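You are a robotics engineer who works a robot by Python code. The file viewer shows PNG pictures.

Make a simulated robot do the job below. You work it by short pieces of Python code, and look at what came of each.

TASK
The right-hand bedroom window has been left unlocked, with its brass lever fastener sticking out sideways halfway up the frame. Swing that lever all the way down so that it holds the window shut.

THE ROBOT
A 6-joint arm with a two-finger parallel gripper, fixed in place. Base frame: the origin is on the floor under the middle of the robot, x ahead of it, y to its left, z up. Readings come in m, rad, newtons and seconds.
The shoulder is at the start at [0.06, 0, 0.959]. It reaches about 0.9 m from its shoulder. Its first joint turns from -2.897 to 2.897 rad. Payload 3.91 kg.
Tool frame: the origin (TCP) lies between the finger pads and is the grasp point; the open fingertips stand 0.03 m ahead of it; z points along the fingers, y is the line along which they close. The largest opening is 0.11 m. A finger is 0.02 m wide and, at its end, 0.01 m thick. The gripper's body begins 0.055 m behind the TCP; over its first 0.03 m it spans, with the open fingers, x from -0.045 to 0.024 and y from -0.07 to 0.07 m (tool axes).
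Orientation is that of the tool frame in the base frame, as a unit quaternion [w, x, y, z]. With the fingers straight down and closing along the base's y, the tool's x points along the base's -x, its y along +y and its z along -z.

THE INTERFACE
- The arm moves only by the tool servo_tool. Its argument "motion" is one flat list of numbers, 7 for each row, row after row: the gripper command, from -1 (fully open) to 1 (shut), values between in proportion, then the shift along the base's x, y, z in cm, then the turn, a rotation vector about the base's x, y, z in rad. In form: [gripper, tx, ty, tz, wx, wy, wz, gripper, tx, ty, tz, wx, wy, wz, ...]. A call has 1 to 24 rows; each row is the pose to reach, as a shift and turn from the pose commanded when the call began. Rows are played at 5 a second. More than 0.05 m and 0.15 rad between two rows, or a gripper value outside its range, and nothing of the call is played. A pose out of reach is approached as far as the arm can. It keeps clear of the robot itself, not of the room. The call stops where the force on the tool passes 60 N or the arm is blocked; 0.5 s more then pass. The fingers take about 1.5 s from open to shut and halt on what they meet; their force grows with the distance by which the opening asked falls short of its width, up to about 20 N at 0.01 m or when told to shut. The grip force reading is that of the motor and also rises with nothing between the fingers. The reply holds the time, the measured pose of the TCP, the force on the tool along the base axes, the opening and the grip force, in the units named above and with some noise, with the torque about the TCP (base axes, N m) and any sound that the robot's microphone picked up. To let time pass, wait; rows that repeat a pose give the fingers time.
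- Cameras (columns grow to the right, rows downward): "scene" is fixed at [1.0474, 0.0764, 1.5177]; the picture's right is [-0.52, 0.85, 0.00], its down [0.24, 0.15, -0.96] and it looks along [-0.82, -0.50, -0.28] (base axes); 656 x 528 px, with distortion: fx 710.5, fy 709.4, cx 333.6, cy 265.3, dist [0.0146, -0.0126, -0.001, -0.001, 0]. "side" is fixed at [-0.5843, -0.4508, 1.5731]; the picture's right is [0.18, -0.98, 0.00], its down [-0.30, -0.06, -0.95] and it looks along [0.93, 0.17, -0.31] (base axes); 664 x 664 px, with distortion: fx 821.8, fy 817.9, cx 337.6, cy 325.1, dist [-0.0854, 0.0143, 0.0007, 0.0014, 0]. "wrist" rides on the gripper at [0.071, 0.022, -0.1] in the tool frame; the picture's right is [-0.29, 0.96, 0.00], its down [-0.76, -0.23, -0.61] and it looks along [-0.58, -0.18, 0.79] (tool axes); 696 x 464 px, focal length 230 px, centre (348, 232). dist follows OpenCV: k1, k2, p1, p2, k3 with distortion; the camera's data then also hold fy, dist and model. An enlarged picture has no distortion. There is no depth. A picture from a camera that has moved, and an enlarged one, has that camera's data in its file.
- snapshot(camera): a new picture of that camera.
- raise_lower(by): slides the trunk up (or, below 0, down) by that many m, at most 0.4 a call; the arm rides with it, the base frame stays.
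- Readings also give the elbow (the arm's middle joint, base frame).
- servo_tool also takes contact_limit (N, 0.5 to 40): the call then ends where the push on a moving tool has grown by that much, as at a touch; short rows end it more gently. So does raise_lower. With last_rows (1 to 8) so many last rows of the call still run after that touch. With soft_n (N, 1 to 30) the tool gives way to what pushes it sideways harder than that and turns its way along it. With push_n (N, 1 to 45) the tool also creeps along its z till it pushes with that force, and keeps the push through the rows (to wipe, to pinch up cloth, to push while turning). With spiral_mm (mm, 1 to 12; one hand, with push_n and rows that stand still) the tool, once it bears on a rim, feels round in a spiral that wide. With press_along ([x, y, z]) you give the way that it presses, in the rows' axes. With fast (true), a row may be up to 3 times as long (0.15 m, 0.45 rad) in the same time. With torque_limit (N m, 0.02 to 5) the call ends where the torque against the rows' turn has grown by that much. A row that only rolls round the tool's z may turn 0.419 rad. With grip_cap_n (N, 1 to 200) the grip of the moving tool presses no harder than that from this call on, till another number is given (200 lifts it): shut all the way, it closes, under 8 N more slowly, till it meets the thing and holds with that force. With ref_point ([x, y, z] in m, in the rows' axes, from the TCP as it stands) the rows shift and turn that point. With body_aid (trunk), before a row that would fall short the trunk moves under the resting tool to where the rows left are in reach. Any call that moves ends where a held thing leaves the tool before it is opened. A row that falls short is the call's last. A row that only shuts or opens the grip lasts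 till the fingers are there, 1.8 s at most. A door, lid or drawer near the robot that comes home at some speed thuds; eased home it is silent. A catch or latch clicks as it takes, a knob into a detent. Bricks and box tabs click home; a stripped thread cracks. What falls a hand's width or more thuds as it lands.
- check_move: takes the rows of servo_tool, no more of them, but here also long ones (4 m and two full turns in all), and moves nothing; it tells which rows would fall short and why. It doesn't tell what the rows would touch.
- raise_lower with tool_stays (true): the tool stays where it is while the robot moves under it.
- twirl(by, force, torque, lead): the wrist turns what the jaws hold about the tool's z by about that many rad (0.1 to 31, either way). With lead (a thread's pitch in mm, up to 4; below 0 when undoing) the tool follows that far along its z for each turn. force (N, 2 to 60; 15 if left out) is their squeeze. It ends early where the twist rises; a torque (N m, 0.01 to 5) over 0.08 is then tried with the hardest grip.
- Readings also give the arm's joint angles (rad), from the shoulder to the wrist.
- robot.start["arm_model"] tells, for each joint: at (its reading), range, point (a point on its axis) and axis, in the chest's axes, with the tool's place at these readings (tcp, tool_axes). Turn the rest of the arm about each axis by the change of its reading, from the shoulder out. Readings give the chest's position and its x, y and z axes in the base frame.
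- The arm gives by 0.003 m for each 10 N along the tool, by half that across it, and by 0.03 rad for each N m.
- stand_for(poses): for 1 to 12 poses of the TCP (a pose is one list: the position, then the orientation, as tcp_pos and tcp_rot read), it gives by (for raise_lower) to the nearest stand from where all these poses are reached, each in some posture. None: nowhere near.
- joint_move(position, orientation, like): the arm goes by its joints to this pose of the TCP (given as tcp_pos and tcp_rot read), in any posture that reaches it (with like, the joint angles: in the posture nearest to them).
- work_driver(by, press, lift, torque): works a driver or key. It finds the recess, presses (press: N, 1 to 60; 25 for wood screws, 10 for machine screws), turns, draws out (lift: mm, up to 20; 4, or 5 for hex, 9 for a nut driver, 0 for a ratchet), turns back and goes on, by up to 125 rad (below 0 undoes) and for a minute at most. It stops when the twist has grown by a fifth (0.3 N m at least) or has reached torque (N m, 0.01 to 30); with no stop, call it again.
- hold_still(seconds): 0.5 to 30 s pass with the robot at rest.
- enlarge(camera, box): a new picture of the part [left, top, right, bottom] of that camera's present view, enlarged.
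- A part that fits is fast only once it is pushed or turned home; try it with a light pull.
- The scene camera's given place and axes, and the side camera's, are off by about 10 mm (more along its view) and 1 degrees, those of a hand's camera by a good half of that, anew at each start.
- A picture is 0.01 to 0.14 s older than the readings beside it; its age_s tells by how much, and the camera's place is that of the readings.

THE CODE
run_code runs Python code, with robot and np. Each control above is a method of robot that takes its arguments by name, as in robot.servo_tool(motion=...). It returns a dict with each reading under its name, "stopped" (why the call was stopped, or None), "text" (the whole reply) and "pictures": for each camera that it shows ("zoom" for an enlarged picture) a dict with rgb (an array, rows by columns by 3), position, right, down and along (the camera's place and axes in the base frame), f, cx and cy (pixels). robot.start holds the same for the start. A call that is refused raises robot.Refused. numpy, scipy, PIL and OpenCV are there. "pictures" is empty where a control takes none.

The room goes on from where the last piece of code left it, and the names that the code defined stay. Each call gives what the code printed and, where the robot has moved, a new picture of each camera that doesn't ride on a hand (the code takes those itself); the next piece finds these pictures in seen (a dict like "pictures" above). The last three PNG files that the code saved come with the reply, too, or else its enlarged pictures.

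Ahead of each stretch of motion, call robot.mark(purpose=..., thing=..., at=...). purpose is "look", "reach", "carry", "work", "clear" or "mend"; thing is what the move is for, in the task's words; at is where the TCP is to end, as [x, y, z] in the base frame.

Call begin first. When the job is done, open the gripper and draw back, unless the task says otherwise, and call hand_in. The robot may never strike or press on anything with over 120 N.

Request:
begin()

```text
The code runs in /workdir/runs/start0.
time: 0.0
tcp_pos: [0.326, -0.048, 1.2335]
tcp_rot: [0.001, -0.001, 1.0, -0.001]
wrist_force: [0.0, -0.4, -0.9]
wrist_torque: [-0.03, 0.02, 0.0]
finger_gap: 0.11
finger_force: 0.0
joint angles: [0.178, -0.047, 0.0, 1.183, 0.0, 2.002, -0.178]
elbow: [0.0133, 0.0067, 1.3212]
trunk travel left (down, up): [-0.399, 0.191]
chest position: [0.0001, 0.0009, 0.9628]
chest axes: [[1.0, 0.0, 0.0], [0.0, 1.0, -0.0004], [0.0, 0.0004, 1.0]]
at 0 s; pictures: scene, side
```

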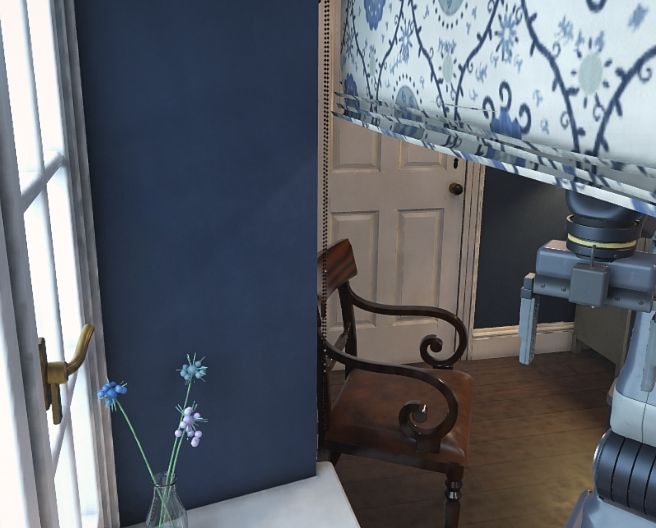

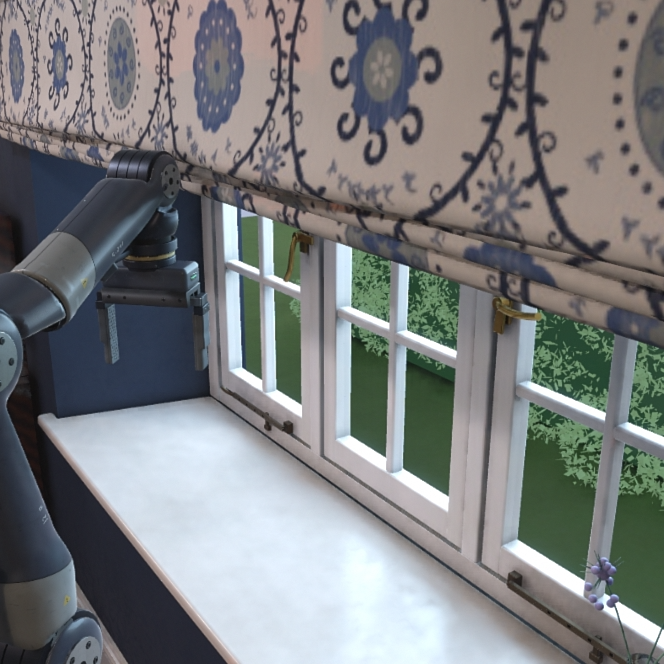

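```python
from PIL import Image
import json
print({k:v for k,v in robot.start.items() if k not in('pictures','text')})
a=robot.enlarge(camera='side',box=[460,265,570,375])
b=robot.enlarge(camera='scene',box=[10,305,140,435])
w=robot.snapshot(camera='wrist')
for n,r in (('a',a),('b',b),('w',w)):
    for k,p in r['pictures'].items():
        print(n,k,{kk:(vv if kk!='rgb' else vv.shape) for kk,vv in p.items()})
        Image.fromarray(p['rgb']).save(n+'.png')
```

```text
{'stopped': None, 'time': 0.0, 'tcp_pos': [0.326, -0.048, 1.2335], 'tcp_rot': [0.001, -0.001, 1.0, -0.001], 'wrist_force': [0.0, -0.4, -0.9], 'wrist_torque': [-0.03, 0.02, 0.0], 'finger_gap': 0.11, 'finger_force': 0.0, 'joint angles': [0.178, -0.047, 0.0, 1.183, 0.0, 2.002, -0.178], 'elbow': [0.0133, 0.0067, 1.3212], 'trunk travel left (down, up)': [-0.399, 0.191], 'chest position': [0.0001, 0.0009, 0.9628], 'chest axes': [[1.0, 0.0, 0.0], [0.0, 1.0, -0.0004], [0.0, 0.0004, 1.0]], 'arm_model': {'at': [0.17872, -0.04677, 0.0, 1.18316, 0.0, 2.00172, -0.17855], 'range': [[-2.86234, 2.86234], [-1.46608, 2.05949], [0.0, 0.0], [0.03491, 2.6529], [-2.86234, 2.86234], [-2.00713, 2.00713], [-3.00197, 3.00197]], 'point': [[0.06, -0.0003, -0.1695], [0.06, -0.0004, -0.0038], [0.0549, 0.0005, 0.1052], [0.0137, 0.0079, 0.3584], [0.1221, -0.0117, 0.3764], [0.326, -0.0486, 0.4726], [0.3263, -0.0486, 0.4026]], 'axis': [[0.0, 0.0004, -1.0], [0.1779, 0.9841, 0.0004], [0.0, 0.0, 0.0], [0.1779, 0.9841, 0.0004], [0.8926, -0.1615, 0.4209], [0.1779, 0.9841, 0.0003], [0.0034, -0.0003, -1.0]], 'slides': [False, False, False, False, False, False, False], 'tcp': [0.3267, -0.0487, 0.2676], 'tool_axes': [[-1.0, 0.0002, -0.0034], [0.0002, 1.0, -0.0003], [0.0034, -0.0003, -1.0]]}}
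a zoom {'position': array([-0.5843, -0.4508,  1.5731]), 'right': array([ 0.1831, -0.9831,  0.    ]), 'down': array([-0.3046, -0.0567, -0.9508]), 'along': array([ 0.9347,  0.1741, -0.3098]), 'f': 4902.1, 'cx': -730.9, 'cy': 363.0, 'age_s': 0.117, 'rgb': (664, 664, 3)}
b zoom {'position': array([1.0474, 0.0764, 1.5177]), 'right': array([-0.5227,  0.8525,  0.    ]), 'down': array([ 0.2376,  0.1456, -0.9604]), 'along': array([-0.8188, -0.502 , -0.2787]), 'f': 2881.9, 'cx': 1359.2, 'cy': -161.4, 'age_s': 0.114, 'rgb': (527, 656, 3)}
w wrist {'position': array([ 0.253 , -0.0258,  1.3332]), 'right': array([0.2898, 0.9571, 0.0019]), 'down': array([ 0.7571, -0.2305,  0.6113]), 'along': array([ 0.5856, -0.1756, -0.7913]), 'f': 230.4, 'cx': 348.0, 'cy': 232.0, 'age_s': 0.115, 'rgb': (464, 696, 3)}
at 0 s; pictures: a.png, b.png, w.png
```

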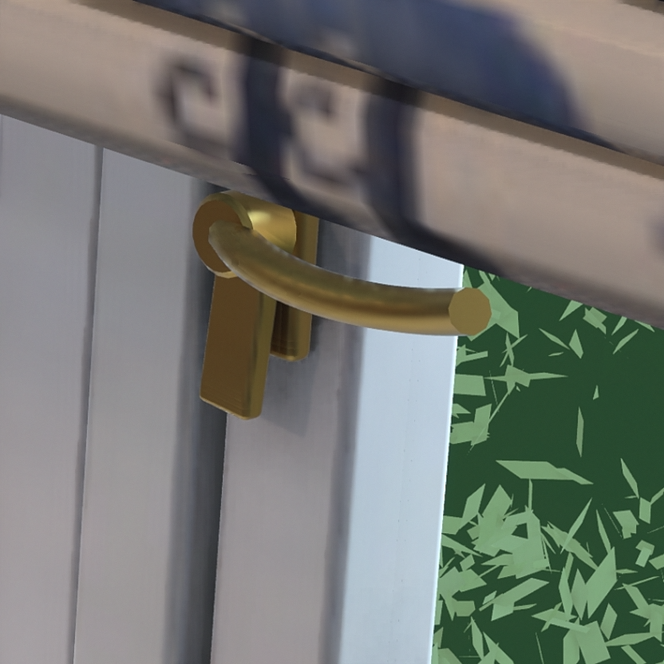

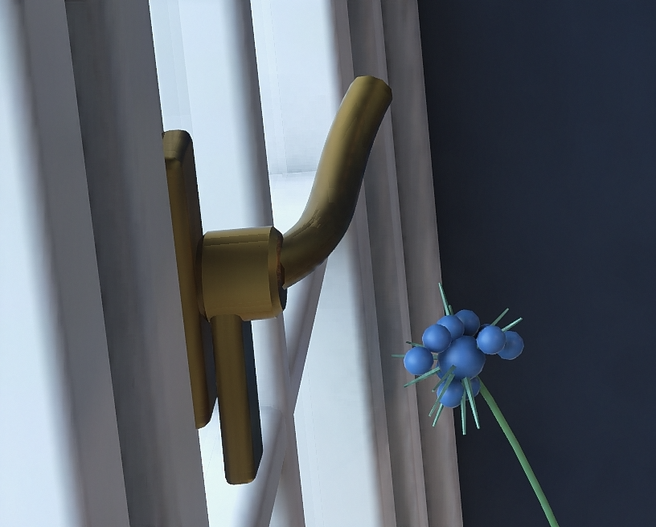

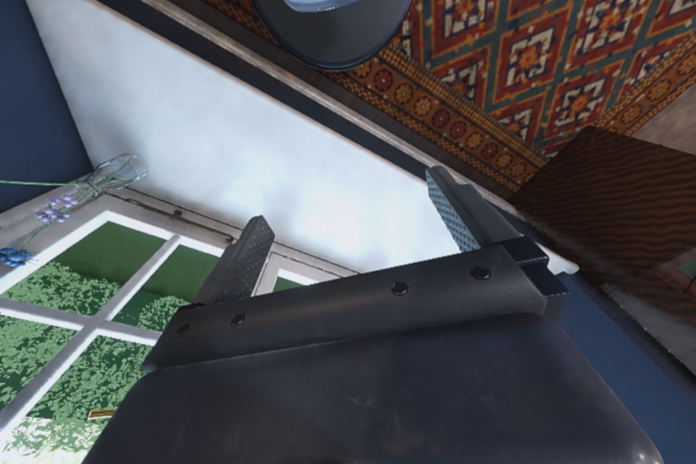

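```python
import cv2
np.set_printoptions(precision=4,suppress=True)
def ray(p,uv):
    if 'dist' in p and p['dist'] is not None:
        K=np.array([[p['f'],0,p['cx']],[0,p.get('fy',p['f']),p['cy']],[0,0,1]])
        x,y=cv2.undistortPoints(np.array([[uv]],float),K,np.array(p['dist'],float))[0,0]
    else:
        x=(uv[0]-p['cx'])/p['f'];y=(uv[1]-p['cy'])/p['f']
    d=np.array(p['along'])+x*np.array(p['right'])+y*np.array(p['down'])
    return np.array(p['position']),d/np.linalg.norm(d)
def tri(*rs):
    A=np.zeros((3,3));B=np.zeros(3)
    for o,d in rs:
        M=np.eye(3)-np.outer(d,d);A+=M;B+=M@o
    X=np.linalg.solve(A,B)
    return X,[round(float(np.linalg.norm(np.cross(X-o,d))),4) for o,d in rs]
def proj(p,X):
    v=np.array(X)-p['position'];c=np.array([v@p['right'],v@p['down'],v@p['along']])
    if 'dist' in p and p['dist'] is not None:
        K=np.array([[p['f'],0,p['cx']],[0,p.get('fy',p['f']),p['cy']],[0,0,1]])
        return cv2.projectPoints(c[None],np.zeros(3),np.zeros(3),K,np.array(p['dist'],float))[0][0,0]
    return np.array([p['cx']+p['f']*c[0]/c[2],p['cy']+p['f']*c[1]/c[2]])
A=a['pictures']['zoom'];B=b['pictures']['zoom'];W0=w['pictures']['wrist']
S=robot.start['pictures']['side'];C=robot.start['pictures']['scene']
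print({k:v for k,v in S.items() if k!='rgb'})
print('tip',tri(ray(A,(469,311)),ray(B,(373,88))))
print('tip3',tri(ray(A,(469,311)),ray(B,(373,88)),ray(W0,(90,415))))
print('hub',tri(ray(A,(217,236)),ray(B,(279,272))))
print('tongue end',tri(ray(A,(230,408)),ray(B,(245,470))))
print('blue flower',tri(ray(C,(112,393)),ray(W0,(15,257))))
print('purple',tri(ray(C,(190,425)),ray(W0,(57,208)),ray(S,(602,582))))
c=robot.enlarge(camera='side',box=[250,205,360,315]);Image.fromarray(c['pictures']['zoom']['rgb']).save('a.png')
d=robot.enlarge(camera='side',box=[190,190,664,664]);Image.fromarray(d['pictures']['zoom']['rgb']).save('b.png')
e=robot.enlarge(camera='wrist',box=[0,300,240,460]);Image.fromarray(e['pictures']['zoom']['rgb']).save('w.png')
```

```text
{'position': array([-0.5843, -0.4508,  1.5731]), 'right': array([ 0.1831, -0.9831,  0.    ]), 'down': array([-0.3046, -0.0567, -0.9508]), 'along': array([ 0.9347,  0.1741, -0.3098]), 'f': 821.8, 'cx': 337.6, 'cy': 325.1, 'fy': 817.9, 'dist': array([-0.0854,  0.0143,  0.0007,  0.0014,  0.    ]), 'model': 'radial', 'age_s': 0.117}
tip (array([ 0.5615, -0.5311,  1.2294]), [0.0065, 0.0065])
tip3 (array([ 0.5595, -0.532 ,  1.2275]), [0.0055, 0.008, 0.0035])
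hub (array([ 0.6407, -0.4724,  1.2209]), [0.0059, 0.0059])
tongue end (array([ 0.6513, -0.4789,  1.1713]), [0.006, 0.006])
blue flower (array([ 0.3649, -0.7464,  1.0092]), [0.0064, 0.0064])
purple (array([ 0.3158, -0.6227,  0.963 ]), [0.0127, 0.0052, 0.0078])
at 0 s; pictures: a.png, b.png, w.png
```

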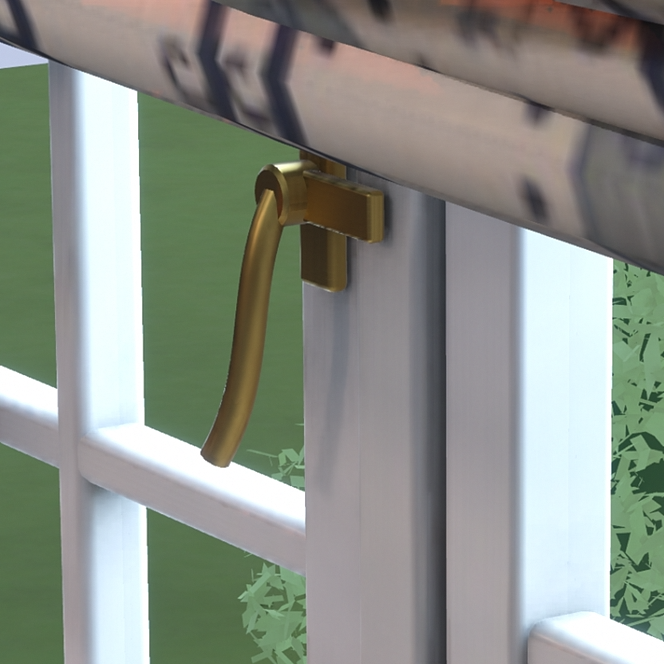

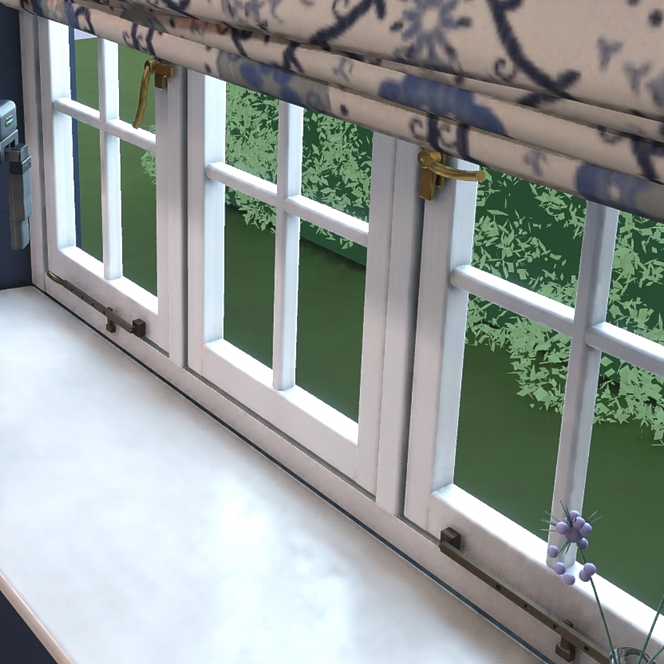

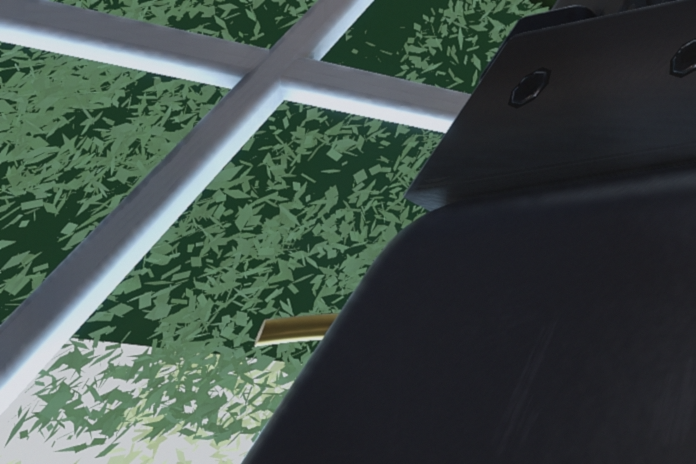

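```python
D=d['pictures']['zoom'];Cc=c['pictures']['zoom'];E=e['pictures']['zoom']
def plane(p,u1,u2):
    o,d1=ray(p,u1);_,d2=ray(p,u2);n=np.cross(d1,d2);n/=np.linalg.norm(n);return n,n@o
def hdir(p,u1,u2):
    n,_=plane(p,u1,u2);t=np.cross(n,[0,0,1]);t/=np.linalg.norm(t)
    if t[1]<0:t=-t
    return t,np.degrees(np.arctan2(t[1],t[0]))
print(hdir(D,(33,285),(556,663)))
print(hdir(S,(40,422),(228,663)))
print(hdir(D,(452,266),(663,349)))
print(hdir(W0,(130,0),(425,180)))
print(hdir(C,(336,121),(655,228)))
print(hdir(S,(0,140),(663,346)))
def line2(p1,p2,y):
    (n1,d1),(n2,d2)=p1,p2
    return np.linalg.solve(np.array([n1,n2,[0,1,0]]),[d1,d2,y])
for y in(-.4,-.2,0,.2):
    print('blind',line2(plane(C,(336,121),(655,228)),plane(S,(0,140),(663,346)),y))
    print('sill',line2(plane(W0,(130,0),(425,180)),plane(S,(40,422),(228,663)),y))
f=robot.enlarge(camera='scene',box=[300,0,656,290]);Image.fromarray(f['pictures']['zoom']['rgb']).save('a.png')
g=robot.enlarge(camera='scene',box=[0,280,300,528]);Image.fromarray(g['pictures']['zoom']['rgb']).save('b.png')
```

```text
(array([ 0.7052,  0.709 , -0.    ]), np.float64(45.156605631908526))
(array([ 0.7117,  0.7025, -0.    ]), np.float64(44.62818274286412))
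(array([ 0.6777,  0.7354, -0.    ]), np.float64(47.337866877893866))
(array([ 0.7306,  0.6828, -0.    ]), np.float64(43.066469295347744))
(array([ 0.7036,  0.7106, -0.    ]), np.float64(45.28085560491692))
(array([ 0.7069,  0.7073, -0.    ]), np.float64(45.01494400772103))
blind [ 0.0944 -0.4     1.4012]
sill [ 0.0426 -0.4     0.7483]
blind [ 0.2934 -0.2     1.4015]
sill [ 0.2665 -0.2     0.7178]
blind [0.4924 0.     1.4017]
sill [0.4904 0.     0.6873]
blind [0.6915 0.2    1.4019]
sill [0.7142 0.2    0.6568]
at 0 s; pictures: a.png, b.png
```

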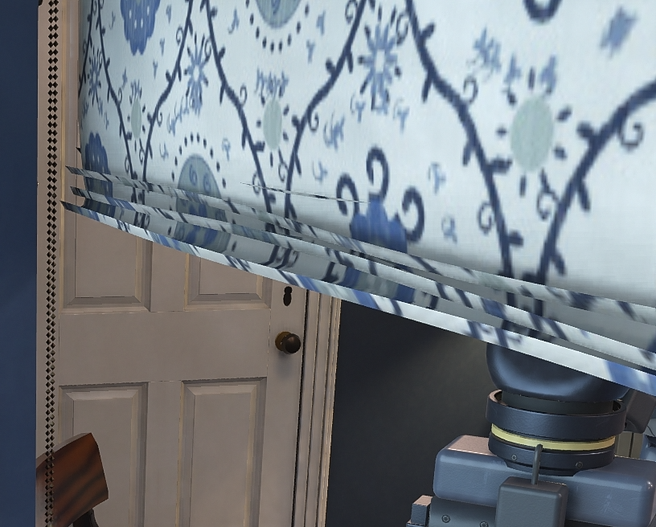

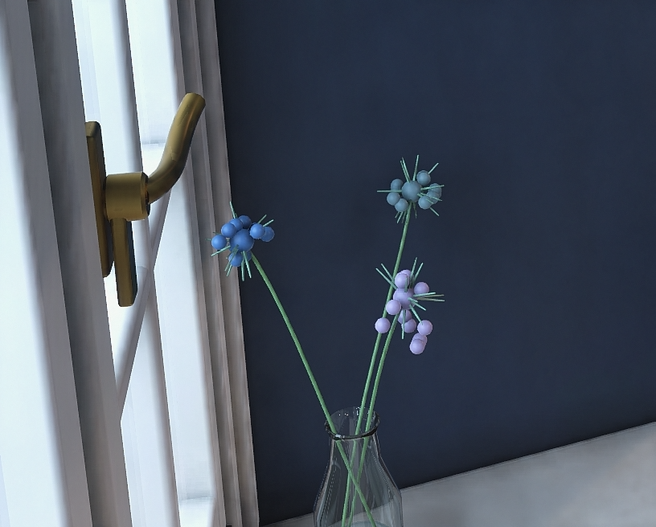

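```python
from scipy.spatial.transform import Rotation as Ro, Slerp
from scipy.optimize import least_squares
n=np.array([1,-1,0])/2**.5; r=np.array([-1,-1,0])/2**.5; up=np.array([0,0,1.])
Wm=np.array([n,r,up])   # base -> (n,r,z)
def P(a,b,c): return a*n+b*r+c*up
M=robot.start['arm_model']
def fk(q,chest):
    R=np.eye(3);t=np.zeros(3);pts=[]
    for i in range(7):
        p=np.array(M['point'][i]);ax=np.array(M['axis'][i])
        pts.append(R@p+t+chest)
        Ri=Ro.from_rotvec(ax*(q[i]-M['at'][i])).as_matrix()
        t=t+R@(p-Ri@p);R=R@Ri
    return R@np.array(M['tcp'])+t+chest,R@np.array(M['tool_axes']).T,pts
def ik(p,R,q0,chest):
    def f(q):
        pp,RR,_=fk(q,chest)
        return np.r_[pp-p,0.3*Ro.from_matrix(RR@R.T).as_rotvec(),1e-4*(q-q0)]
    s=least_squares(f,q0);return s.x,np.linalg.norm(s.fun[:6])
def q2R(q): return Ro.from_quat([q[1],q[2],q[3],q[0]])
Rg=Ro.from_matrix(np.array([r,-up,n]).T)
Rg=Ro.from_rotvec(-0.07*n)*Rg
def approach(p0,R0,p1,R1,N):
    w0=p0-0.205*R0.apply([0,0,1]);w1=p1-0.205*R1.apply([0,0,1])
    sl=Slerp([0,1],Ro.concatenate([R0,R1]));out=[]
    v=np.minimum(np.minimum(np.arange(1,N+1),np.arange(N,0,-1)),3.);ss=np.cumsum(v)/v.sum()
    for s in ss:
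        R=sl(min(s,1));out.append((0.5*(w0+(w1-w0)*s+0.205*R.apply([0,0,1]))+0.5*(p0+(p1-p0)*s),R))
    return out
dz=-0.15
chest=np.array(robot.start['chest position'])+[0,0,dz]
p0=np.array(robot.start['tcp_pos'])+[0,0,dz];R0=q2R(robot.start['tcp_rot'])
path=approach(p0,R0,P(.69,-.057,1.226),Rg,20)
hub=P(.787,-.119,1.221);pg=P(.765,-.057,1.226)
path.append((pg,Rg))
for th in np.linspace(0,1.65,9)[1:]:
    Q=Ro.from_rotvec(th*n);path.append((hub+Q.apply(pg-hub),Q*Rg))
q=np.array(M['at'])
for p,R in path:
    q,e_=ik(p,R.as_matrix(),q,chest);pts=fk(q,chest)[2]
    print((Wm@p).round(3),q.round(2),round(e_,4),'el',(Wm@pts[3]).round(2),'wr',(Wm@pts[5]).round(3))
print((Rg*R0.inv()).magnitude())
```

```text
[ 0.273 -0.193  1.084] [ 0.19 -0.04 -0.    1.17 -0.03  2.   -0.22] 0.0 el [ 0.01 -0.02  1.17] wr [ 0.267 -0.195  1.289]
[ 0.291 -0.185  1.086] [ 0.21 -0.03  0.    1.15 -0.08  1.96 -0.28] 0.0 el [ 0.01 -0.02  1.17] wr [ 0.273 -0.192  1.29 ]
[ 0.317 -0.174  1.09 ] [ 0.24 -0.01 -0.    1.13 -0.15  1.91 -0.38] 0.0 el [ 0.01 -0.02  1.17] wr [ 0.283 -0.188  1.291]
[ 0.344 -0.163  1.094] [ 0.27  0.   -0.    1.12 -0.22  1.84 -0.46] 0.0 el [ 0.02 -0.03  1.17] wr [ 0.292 -0.183  1.291]
[ 0.37  -0.153  1.099] [ 0.31  0.02 -0.    1.11 -0.27  1.76 -0.54] 0.0 el [ 0.02 -0.03  1.17] wr [ 0.302 -0.178  1.291]
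[ 0.396 -0.143  1.105] [ 0.34  0.03 -0.    1.1  -0.31  1.67 -0.61] 0.0 el [ 0.03 -0.04  1.17] wr [ 0.312 -0.172  1.289]
[ 0.422 -0.134  1.111] [ 0.37  0.05 -0.    1.09 -0.35  1.58 -0.68] 0.0 el [ 0.03 -0.04  1.17] wr [ 0.322 -0.166  1.287]
[ 0.447 -0.125  1.118] [ 0.4   0.07 -0.    1.08 -0.38  1.49 -0.74] 0.0 el [ 0.04 -0.04  1.17] wr [ 0.332 -0.16   1.285]
[ 0.473 -0.117  1.126] [ 0.44  0.08 -0.    1.08 -0.4   1.38 -0.79] 0.0 el [ 0.04 -0.04  1.17] wr [ 0.343 -0.153  1.281]
[ 0.497 -0.109  1.135] [ 0.47  0.1  -0.    1.07 -0.41  1.28 -0.85] 0.0 el [ 0.05 -0.05  1.17] wr [ 0.354 -0.145  1.277]
[ 0.521 -0.101  1.144] [ 0.5   0.12 -0.    1.06 -0.43  1.17 -0.9 ] 0.0 el [ 0.06 -0.05  1.17] wr [ 0.366 -0.137  1.273]
[ 0.545 -0.094  1.153] [ 0.54  0.15 -0.    1.05 -0.43  1.06 -0.95] 0.0 el [ 0.06 -0.05  1.17] wr [ 0.378 -0.129  1.268]
[ 0.568 -0.087  1.163] [ 0.57  0.17 -0.    1.04 -0.43  0.94 -1.  ] 0.0 el [ 0.07 -0.05  1.17] wr [ 0.391 -0.12   1.262]
[ 0.59  -0.081  1.173] [ 0.6   0.2  -0.    1.03 -0.42  0.83 -1.05] 0.0 el [ 0.08 -0.05  1.17] wr [ 0.405 -0.11   1.257]
[ 0.612 -0.076  1.183] [ 0.63  0.23 -0.    1.01 -0.41  0.72 -1.11] 0.0 el [ 0.1  -0.05  1.17] wr [ 0.42  -0.1    1.251]
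[ 0.632 -0.07   1.194] [ 0.67  0.27 -0.    0.99 -0.38  0.61 -1.17] 0.0 el [ 0.11 -0.05  1.17] wr [ 0.435 -0.09   1.245]
[ 0.652 -0.066  1.205] [ 0.7   0.31 -0.    0.96 -0.33  0.5  -1.25] 0.0 el [ 0.12 -0.05  1.17] wr [ 0.451 -0.079  1.238]
[ 0.672 -0.061  1.215] [ 0.73  0.35  0.    0.92 -0.25  0.39 -1.37] 0.0 el [ 0.14 -0.05  1.16] wr [ 0.467 -0.068  1.232]
[ 0.684 -0.058  1.222] [ 0.74  0.38 -0.    0.89 -0.17  0.33 -1.47] 0.0 el [ 0.15 -0.05  1.16] wr [ 0.479 -0.061  1.228]
[ 0.69  -0.057  1.226] [ 0.75  0.4  -0.    0.88 -0.11  0.3  -1.54] 0.0 el [ 0.16 -0.05  1.16] wr [ 0.485 -0.057  1.226]
[ 0.765 -0.057  1.226] [ 0.76  0.66 -0.    0.49 -0.07  0.43 -1.58] 0.0 el [ 0.24 -0.05  1.11] wr [ 0.56  -0.057  1.226]
[ 0.765 -0.057  1.213] [ 0.76  0.64 -0.    0.55 -0.08  0.38 -1.36] 0.0 el [ 0.24 -0.05  1.12] wr [ 0.56  -0.057  1.213]
[ 0.765 -0.06   1.201] [ 0.75  0.63 -0.    0.61 -0.1   0.33 -1.13] 0.0 el [ 0.23 -0.05  1.12] wr [ 0.56  -0.06   1.201]
[ 0.765 -0.066  1.189] [ 0.74  0.62 -0.    0.66 -0.15  0.29 -0.87] 0.0 el [ 0.23 -0.05  1.12] wr [ 0.56  -0.066  1.189]
[ 0.765 -0.073  1.179] [ 0.73  0.62 -0.    0.7  -0.23  0.26 -0.59] 0.0 el [ 0.23 -0.05  1.12] wr [ 0.56  -0.073  1.179]
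[ 0.765 -0.083  1.17 ] [ 0.71  0.61 -0.    0.73 -0.33  0.24 -0.29] 0.0 el [ 0.23 -0.06  1.12] wr [ 0.56  -0.083  1.17 ]
[ 0.765 -0.094  1.164] [ 0.69  0.61 -0.    0.75 -0.44  0.23  0.03] 0.0 el [ 0.23 -0.06  1.12] wr [ 0.56  -0.094  1.164]
[ 0.765 -0.106  1.16 ] [ 0.66  0.62 -0.    0.75 -0.55  0.23  0.34] 0.0 el [ 0.23 -0.07  1.12] wr [ 0.56  -0.106  1.16 ]
[ 0.765 -0.119  1.159] [ 0.64  0.62 -0.    0.75 -0.64  0.25  0.64] 0.0 el [ 0.23 -0.07  1.12] wr [ 0.56  -0.119  1.159]
1.7405544319610702
at 0 s; pictures: none, as the robot has not moved
```

```python
def rows(p0,R0,path,gs):
    out=[]
    for (p,R),g_ in zip(path,gs):
        out+= [float(g_)]+list(map(float,(p-p0)*100))+list(map(float,(R*R0.inv()).as_rotvec()))
    return out
pre=P(.69,-.057,1.226)
robot.mark(purpose='reach',thing='brass lever fastener of the right-hand window',at=pre.tolist())
s=robot.raise_lower(by=-0.15);print(s['text'])
p0=np.array(s['tcp_pos']);R0=q2R(s['tcp_rot'])
path=approach(p0,R0,pre,Rg,20)
mo=rows(p0,R0,path,np.minimum(np.linspace(-0.93,0.45,20),0.1))
ck=robot.check_move(motion=mo);print(ck['text']);print({k:v for k,v in ck.items() if k not in('text','pictures')})
```

```text
time: 2.4
tcp_pos: [0.3259, -0.0487, 1.0836]
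tcp_rot: [0.001, -0.001, 1.0, -0.001]
wrist_force: [0.6, 0.2, 0.5]
wrist_torque: [0.02, 0.01, -0.03]
finger_gap: 0.11
finger_force: 0.0
joint angles: [0.178, -0.045, 0.0, 1.182, 0.0, 2.002, -0.178]
elbow: [0.013, 0.0124, 1.1738]
trunk travel left (down, up): [-0.249, 0.341]
chest position: [0.0, 0.0015, 0.8117]
chest axes: [[1.0, 0.0, 0.0], [0.0, 1.0, -0.0004], [0.0, 0.0004, 1.0]]
every row is in reach
{'stopped': None, 'every row is in reach': ''}
at 2 s; pictures: scene, side
```

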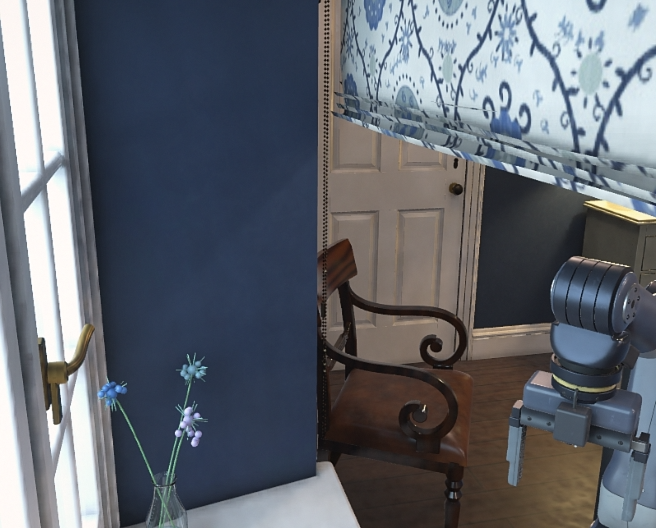

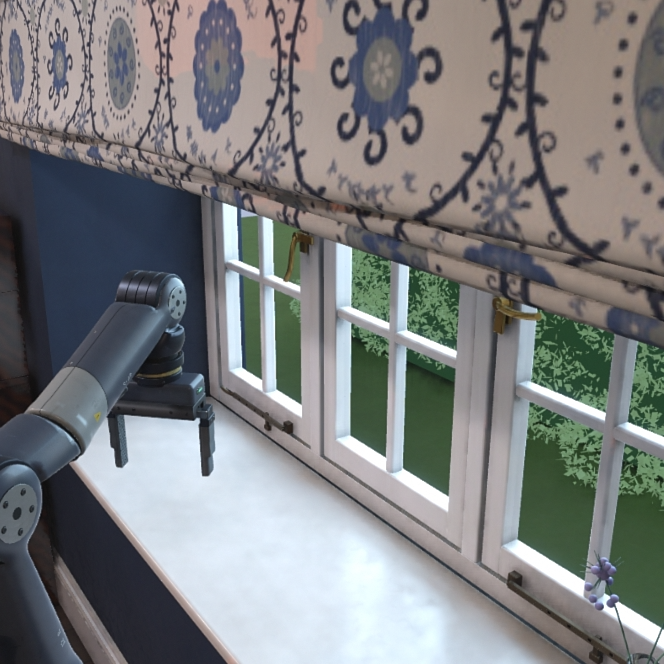

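```python
W1=robot.snapshot(camera='wrist')['pictures']['wrist']
C1=robot.enlarge(camera='scene',box=[480,370,656,528])['pictures']['zoom']
S1=robot.enlarge(camera='side',box=[95,360,225,490])['pictures']['zoom']
s1=s
s=robot.servo_tool(motion=mo);print(s['text'])
s2=s
W2=robot.snapshot(camera='wrist')['pictures']['wrist'];Image.fromarray(W2['rgb']).save('w.png')
print({k:v for k,v in W2.items() if k!='rgb'})
print(proj(W2,hub),proj(W2,[0.5615,-0.5311,1.2294]))
```

```text
time: 7.5
tcp_pos: [0.5304, -0.4459, 1.2236]
tcp_rot: [-0.25, 0.292, -0.646, 0.66]
wrist_force: [0.4, 0.2, 0.3]
wrist_torque: [-0.02, 0.01, -0.05]
finger_gap: 0.05
finger_force: 0.1
joint angles: [0.749, 0.393, 0.0, 0.897, -0.134, 0.286, -1.504]
elbow: [0.1413, -0.0771, 1.1594]
joints allow a turn about the tool's z of: [4.538, -1.396]
trunk travel left (down, up): [-0.249, 0.341]
chest position: [0.0004, 0.001, 0.8117]
chest axes: [[1.0, 0.0, -0.0004], [0.0, 1.0, 0.0002], [0.0004, -0.0002, 1.0]]
{'position': array([ 0.4064, -0.428 ,  1.2087]), 'right': array([ 0.1612,  0.1639, -0.9732]), 'down': array([0.1179, 0.9759, 0.1838]), 'along': array([ 0.9798, -0.1443,  0.1379]), 'f': 230.4, 'cx': 348.0, 'cy': 232.0, 'age_s': 0.11}
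[365.959  219.0052] [331.6517 125.3876]
at 7 s; pictures: scene, side, w.png
```

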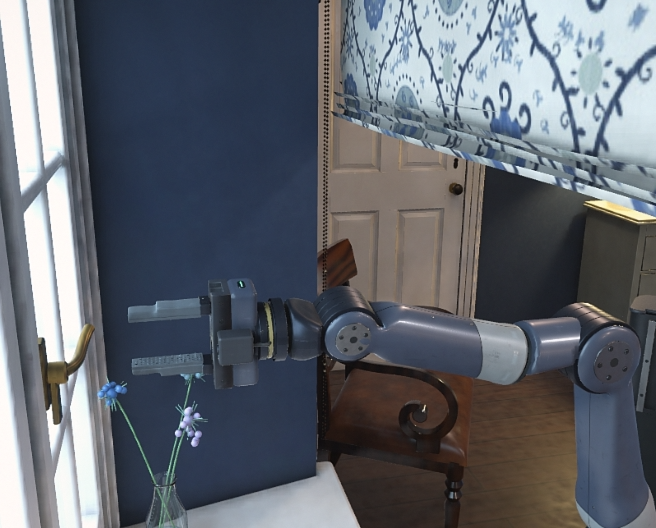

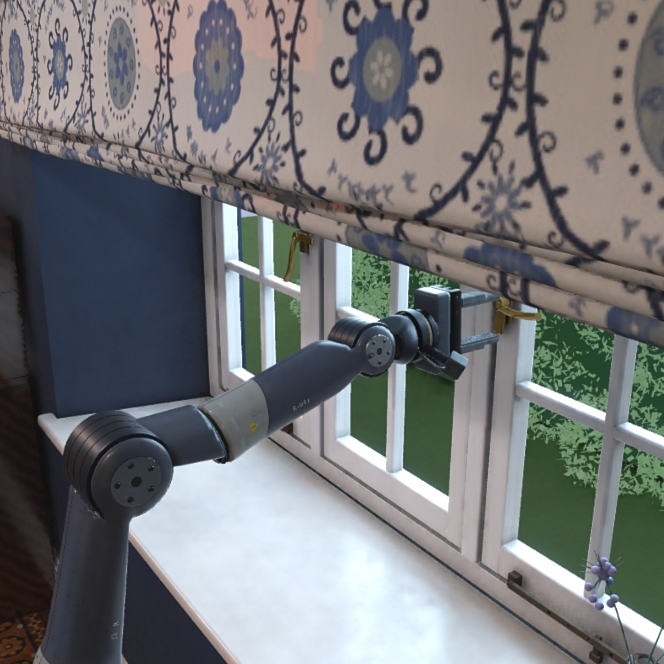

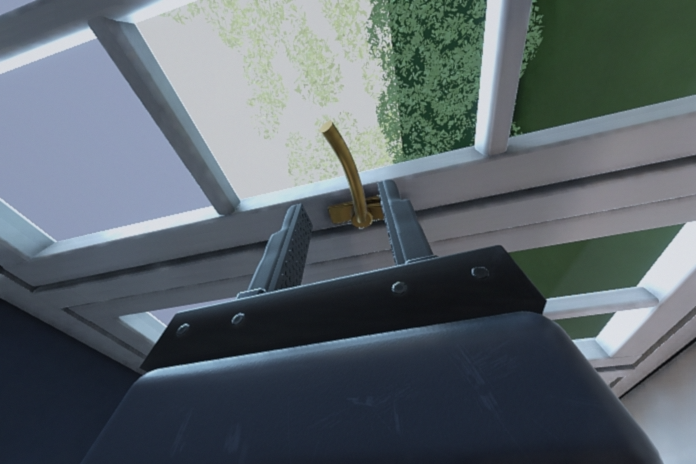

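```python
C2=robot.enlarge(camera='scene',box=[25,280,215,432])['pictures']['zoom']
S2=robot.enlarge(camera='side',box=[445,265,555,375])['pictures']['zoom']
WZ=robot.enlarge(camera='wrist',box=[255,110,435,240])['pictures']['zoom']
pt=np.array(s['tcp_pos']);Rt=q2R(s['tcp_rot'])
def draw(p,name,pts,sc=1.5):
    im=cv2.resize(p['rgb'],None,fx=sc,fy=sc,interpolation=cv2.INTER_CUBIC)
    for X in pts:
        u=proj(p,X)*sc;cv2.circle(im,(int(round(u[0])),int(round(u[1]))),3,(255,0,0),-1)
    Image.fromarray(im).save(name)
tl=[[x,y,.03] for y in(-.035,-.025,.025,.035) for x in(-.01,.01)]
tips=[pt+Rt.apply(v) for v in tl]
for p,nm in((C2,'a.png'),(S2,'b.png'),(WZ,'w.png')):
    draw(p,nm,tips);print([tuple((proj(p,X)*1.5).round().tolist()) for X in tips])
```

```text
[(593.0, 203.0), (595.0, 164.0), (597.0, 249.0), (599.0, 209.0), (617.0, 470.0), (618.0, 426.0), (621.0, 513.0), (622.0, 468.0)]
[(409.0, 239.0), (500.0, 259.0), (408.0, 300.0), (499.0, 322.0), (402.0, 604.0), (493.0, 629.0), (401.0, 664.0), (492.0, 690.0)]
[(325.0, 633.0), (261.0, 506.0), (397.0, 615.0), (337.0, 486.0), (778.0, 519.0), (747.0, 374.0), (860.0, 499.0), (835.0, 350.0)]
at 7 s; pictures: a.png, b.png, w.png
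```

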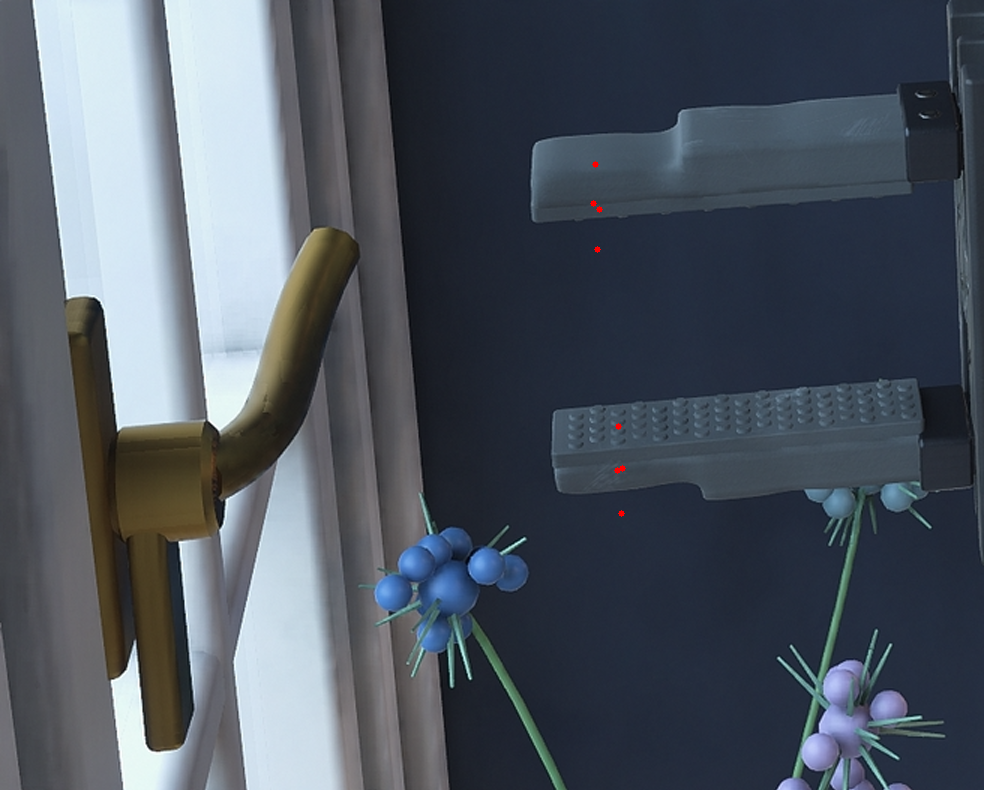

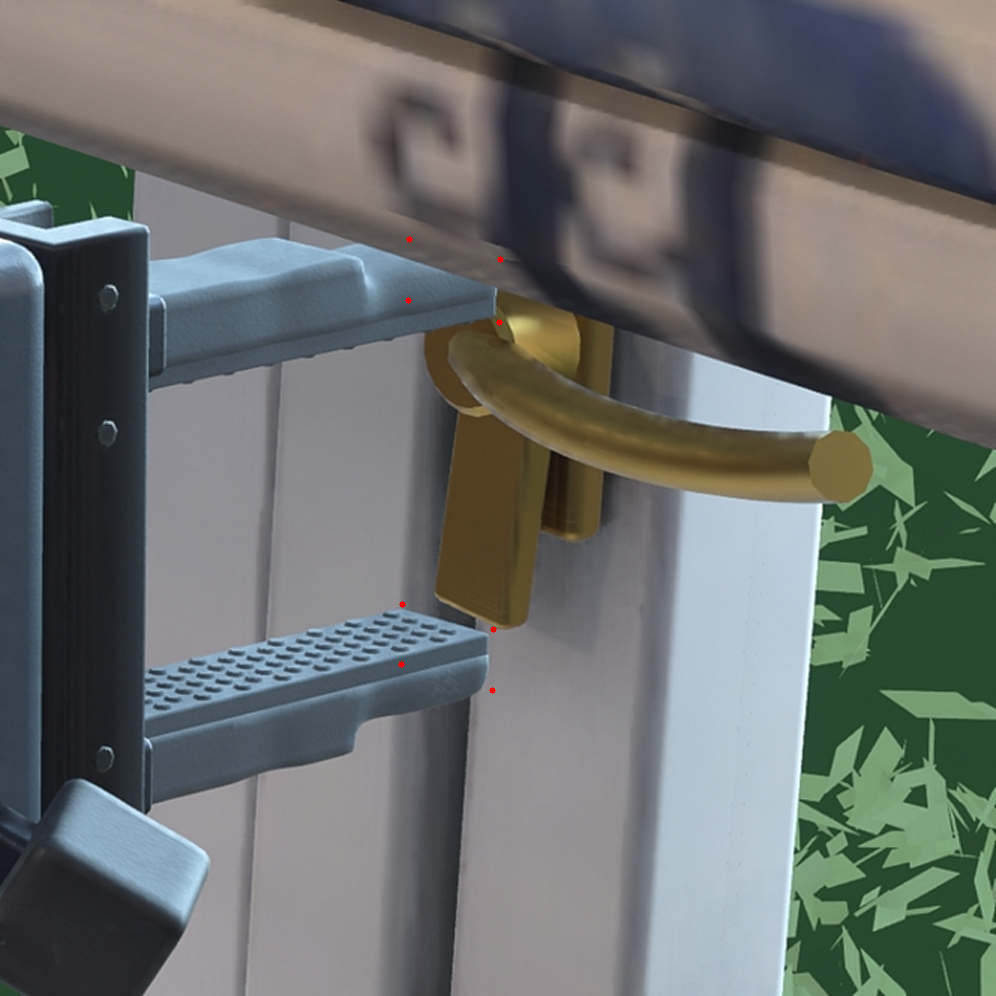

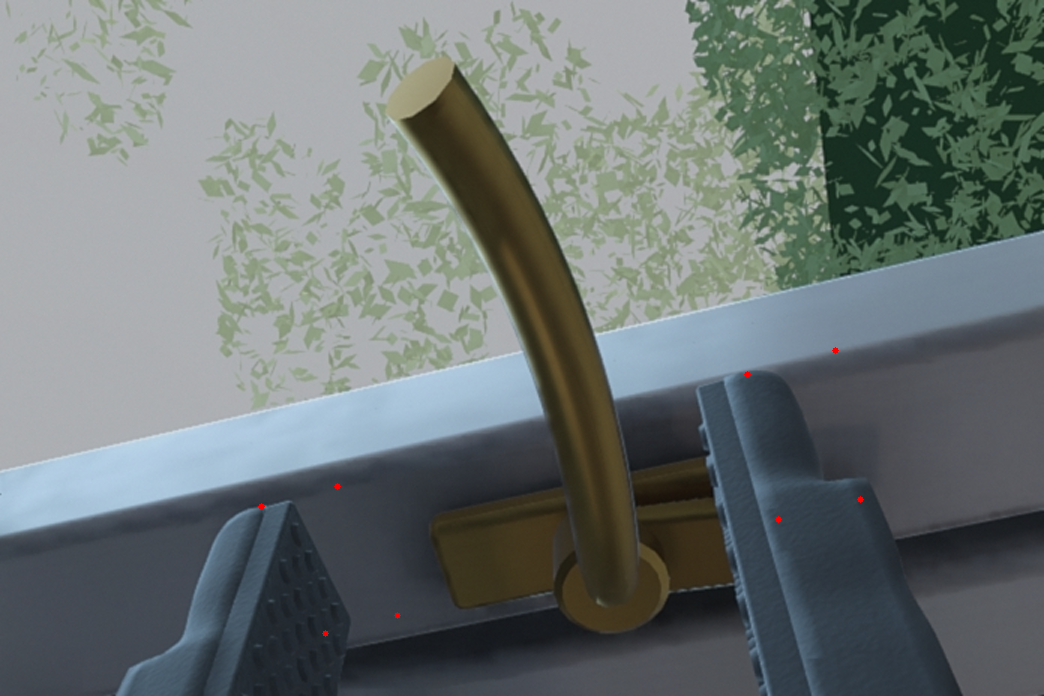

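```python
def adj(p,x,wrist=False):
    Rm=np.array([p['right'],p['down'],p['along']]).T
    Rn=Rm@Ro.from_rotvec(x[3:6]).as_matrix()
    q_=dict(p);q_['position']=p['position']+Rm@x[:3];q_['right'],q_['down'],q_['along']=Rn.T
    return q_
def T(x,y): return pt+Rt.apply([x,y,.03])
known=[(0,C2,T(-.01,-.026),(533,222)),(0,C2,T(-.01,.026),(551,455)),(0,C2,T(.01,.026),(553,410)),
(1,S2,T(.01,-.026),(496,311)),(1,S2,T(-.01,.026),(403,608)),(1,S2,T(.01,.026),(488,632)),
(2,WZ,T(-.01,-.026),(351,622)),(2,WZ,T(.01,-.026),(291,500)),(2,WZ,T(.01,.026),(697,387))]
known=[(i,p,X,np.array(u)/1.5) for i,p,X,u in known]
h=lambda *u:np.array(u)/1.5
obs=[(0,C2,0,h(216,480)),(1,A,0,(217,236)),(2,WZ,0,h(611,592)),(0,C2,1,h(335,247)),(1,A,1,(469,311)),(2,WZ,1,h(421,88)),(2,E,1,(260,333))]
lines=[(1,D,(33,285),(556,663),'h'),(1,S,(40,422),(228,663),'h'),(1,S,(0,140),(663,346),'h'),(0,C,(336,121),(655,228),'h'),
(2,WZ,h(0,470),h(1043,234),'v'),(1,S2,h(829,400),h(779,995),'v'),(0,C2,h(381,0),h(444,789),'v'),(0,C,(318,10),(316,470),'v'),(2,W2,(486,0),(476,148),'h')]
def res(x):
    o=[]
    for i,p,X,u in known:
        pp=adj(p,x[6*i:6*i+6]);o+=list((proj(pp,X)-u)/p['f']*np.linalg.norm(X-p['position'])/0.0007)
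    for i,p,j,u in obs:
        X=x[18+3*j:21+3*j];pp=adj(p,x[6*i:6*i+6]);o+=list((proj(pp,X)-u)/p['f']*np.linalg.norm(X-p['position'])/(0.004 if p is E else 0.0007))
    t=np.array([np.cos(x[24]),np.sin(x[24]),0])
    for i,p,u1,u2,k in lines:
        nn,_=plane(adj(p,x[6*i:6*i+6]),u1,u2);o.append(nn@(t if k=='h' else up)/0.004)
    for i in range(3):
        k=0.55 if i==2 else 1
        o+=list(x[6*i:6*i+3]/(np.array([.006,.006,.01])*k))+list(x[6*i+3:6*i+6]/(.011*k))
    return np.array(o)
x0=np.r_[np.zeros(18),hub,[0.5615,-0.5311,1.2294],np.pi/4]
so=least_squares(res,x0,x_scale=0.01);x=so.x
sd=np.sqrt(np.diag(np.linalg.inv(so.jac.T@so.jac)))
print(so.fun.round(1));print(x[:18].reshape(3,6));print('hub',Wm@x[18:21],'tip',Wm@x[21:24],np.degrees(x[24]),sd[18:]);print('tcp',Wm@pt)
Ca,Sa,Wa=adj(C2,x[0:6]),adj(S2,x[6:12]),adj(WZ,x[12:18])
# lever centre line: wrist points against the scene's polyline
poly=np.array([(220,468),(250,447),(275,410),(290,365),(303,320),(318,280),(335,247)])
pl=np.concatenate([np.linspace(poly[i],poly[i+1],20) for i in range(len(poly)-1)])
poly2=np.array([(465,358),(520,390),(580,425),(640,446),(700,459),(770,466),(841,467)])
pl2=np.concatenate([np.linspace(poly2[i],poly2[i+1],20) for i in range(len(poly2)-1)])
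for u in[(607,540),(598,460),(580,385),(555,315),(520,240),(475,160)]:
    o_,d_=ray(Wa,h(*u));best=None
    for t in np.arange(.15,.28,.0005):
        X=o_+t*d_;e1=np.min(np.linalg.norm(pl-proj(Ca,X)*1.5,axis=1));e2=np.min(np.linalg.norm(pl2-proj(Sa,X)*1.5,axis=1))
        if best is None or e1**2+e2**2<best[0]:best=(e1**2+e2**2,X)
    print(u,round(best[0]**.5,1),Wm@best[1])
print('plate top corner',Wm@tri(ray(Ca,h(72,333)),ray(Wa,h(458,607)))[0])
print('tongue', Wm@tri(ray(Ca,h(183,748)),ray(Sa,h(436,599)))[0])
```

```text
[-0.2  0.   0.1  0.1  0.   0.2  0.2  0.5 -0.9 -0.4  0.1  0.1  0.2  0.1
 -0.1 -0.3 -0.2 -0.4  0.1 -0.6  0.7 -0.3  1.   0.7 -0.   0.3 -0.   0.1
 -0.4 -0.   0.1  0.1 -0.4  2.  -0.5  0.1  1.4  0.   0.8 -0.5  3.2  0.4
  0.3  0.6 -0.2  1.  -0.9  1.   0.2 -0.3 -0.1 -0.5 -0.6  2.1  0.3 -1.
  1.3 -1.   0.9]
[[ 0.0023  0.0016  0.0058 -0.0017  0.0106 -0.0103]
 [ 0.0061  0.001  -0.0028 -0.0008 -0.0051 -0.0067]
 [ 0.0068  0.0008 -0.0057  0.0078 -0.0062  0.0055]]
hub [ 0.7781 -0.1144  1.2185] tip [ 0.7636 -0.0175  1.2263] 45.62463363226709 [0.0011 0.0006 0.0005 0.0008 0.0006 0.0005 0.0056]
tcp [ 0.6903 -0.0598  1.2236]
(607, 540) 1.3 [ 0.7745 -0.1     1.2172]
(598, 460) 1.5 [ 0.7723 -0.0828  1.2152]
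(580, 385) 2.8 [ 0.7712 -0.0682  1.2151]
(555, 315) 4.0 [ 0.7705 -0.0554  1.2163]
(520, 240) 4.2 [ 0.7695 -0.0425  1.2186]
(475, 160) 4.7 [ 0.7677 -0.0294  1.2219]
plate top corner [ 0.7987 -0.1236  1.2531]
tongue [ 0.7871 -0.126   1.1696]
at 7 s; pictures: none, as the robot has not moved
```

```python
z=robot.snapshot(camera='wrist');print(z['text']);print(z['pictures']['wrist']['position'],W2['position'],WZ['position'])
print((Rt*Rg.inv()).as_rotvec(),Wm@(Rt*Rg.inv()).as_rotvec())
```

```text
taken
[ 0.4064 -0.428   1.2087] [ 0.4064 -0.428   1.2087] [ 0.4064 -0.428   1.2087]
[ 0.0085 -0.0022  0.0012] [ 0.0076 -0.0045  0.0012]
at 7 s; pictures: none, as the robot has not moved
```

```python
hub=x[18:21].copy()
pg=P(.758,-.052,1.217)
Rg2=Ro.from_rotvec(-0.13*n)*Ro.from_matrix(np.array([r,-up,n]).T)
robot.mark(purpose='reach',thing='brass lever fastener of the right-hand window',at=pg.tolist())
sl=Slerp([0,1],Ro.concatenate([Rt,Rg2]))
path=[]
for a_,b_ in zip([.15,.42,.7,.9,1],[.3,.7,.95,1,1]):
    dl=Wm@(pg-pt);path.append((pt+P(dl[0]*a_,dl[1]*b_,dl[2]*b_),sl(b_)))
s=robot.servo_tool(motion=rows(pt,Rt,path,[.1,.15,.25,.35,.4]));print(s['text'])
p1=np.array(s['tcp_pos']);R1=q2R(s['tcp_rot']);print(Wm@p1)
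if s['stopped'] is None and np.linalg.norm(s['wrist_force'])<3 and np.linalg.norm(p1-pg)<.005:
    corr=(pg-p1) if abs(pg[2]-p1[2])>.0012 else np.zeros(3)
    s=robot.servo_tool(motion=[1]+list(map(float,corr*100))+[0,0,0]);print(s['text']);print(Wm@np.array(s['tcp_pos']))
def views():
    global C3,S3,W3
    C3=robot.enlarge(camera='scene',box=[10,290,230,466])['pictures']['zoom'];Image.fromarray(C3['rgb']).save('a.png')
    S3=robot.enlarge(camera='side',box=[430,265,560,395])['pictures']['zoom'];Image.fromarray(S3['rgb']).save('b.png')
    W3=robot.enlarge(camera='wrist',box=[190,130,500,337])['pictures']['zoom'];Image.fromarray(W3['rgb']).save('w.png')
views()
```

```text
time: 9.4
tcp_pos: [0.5728, -0.5008, 1.2185]
tcp_rot: [-0.224, 0.315, -0.634, 0.67]
wrist_force: [0.1, 0.2, 0.3]
wrist_torque: [0.0, -0.03, -0.01]
finger_gap: 0.0325
finger_force: 0.0
joint angles: [0.77, 0.618, 0.0, 0.586, -0.047, 0.37, -1.665]
elbow: [0.1945, -0.1283, 1.1244]
joints allow a turn about the tool's z of: [4.712, -1.222]
trunk travel left (down, up): [-0.249, 0.341]
chest position: [0.0016, 0.0006, 0.8119]
chest axes: [[1.0, 0.0, -0.0006], [0.0, 1.0, 0.0004], [0.0006, -0.0004, 1.0]]
[ 0.7591 -0.0509  1.2185]
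time: 10.2
tcp_pos: [0.5709, -0.4988, 1.218]
tcp_rot: [-0.224, 0.315, -0.634, 0.67]
wrist_force: [-0.6, -1.0, 0.6]
wrist_torque: [-0.03, -0.02, -0.02]
finger_gap: 0.0122
finger_force: 20.2
joint angles: [0.768, 0.609, 0.0, 0.602, -0.052, 0.361, -1.66]
elbow: [0.1905, -0.1282, 1.1229]
joints allow a turn about the tool's z of: [4.712, -1.396]
trunk travel left (down, up): [-0.249, 0.341]
chest position: [0.0016, 0.0007, 0.8119]
chest axes: [[1.0, 0.0, -0.0006], [0.0, 1.0, 0.0004], [0.0006, -0.0004, 1.0]]
[ 0.7564 -0.051   1.218 ]
at 10 s; pictures: scene, side, a.png, b.png, w.png
```

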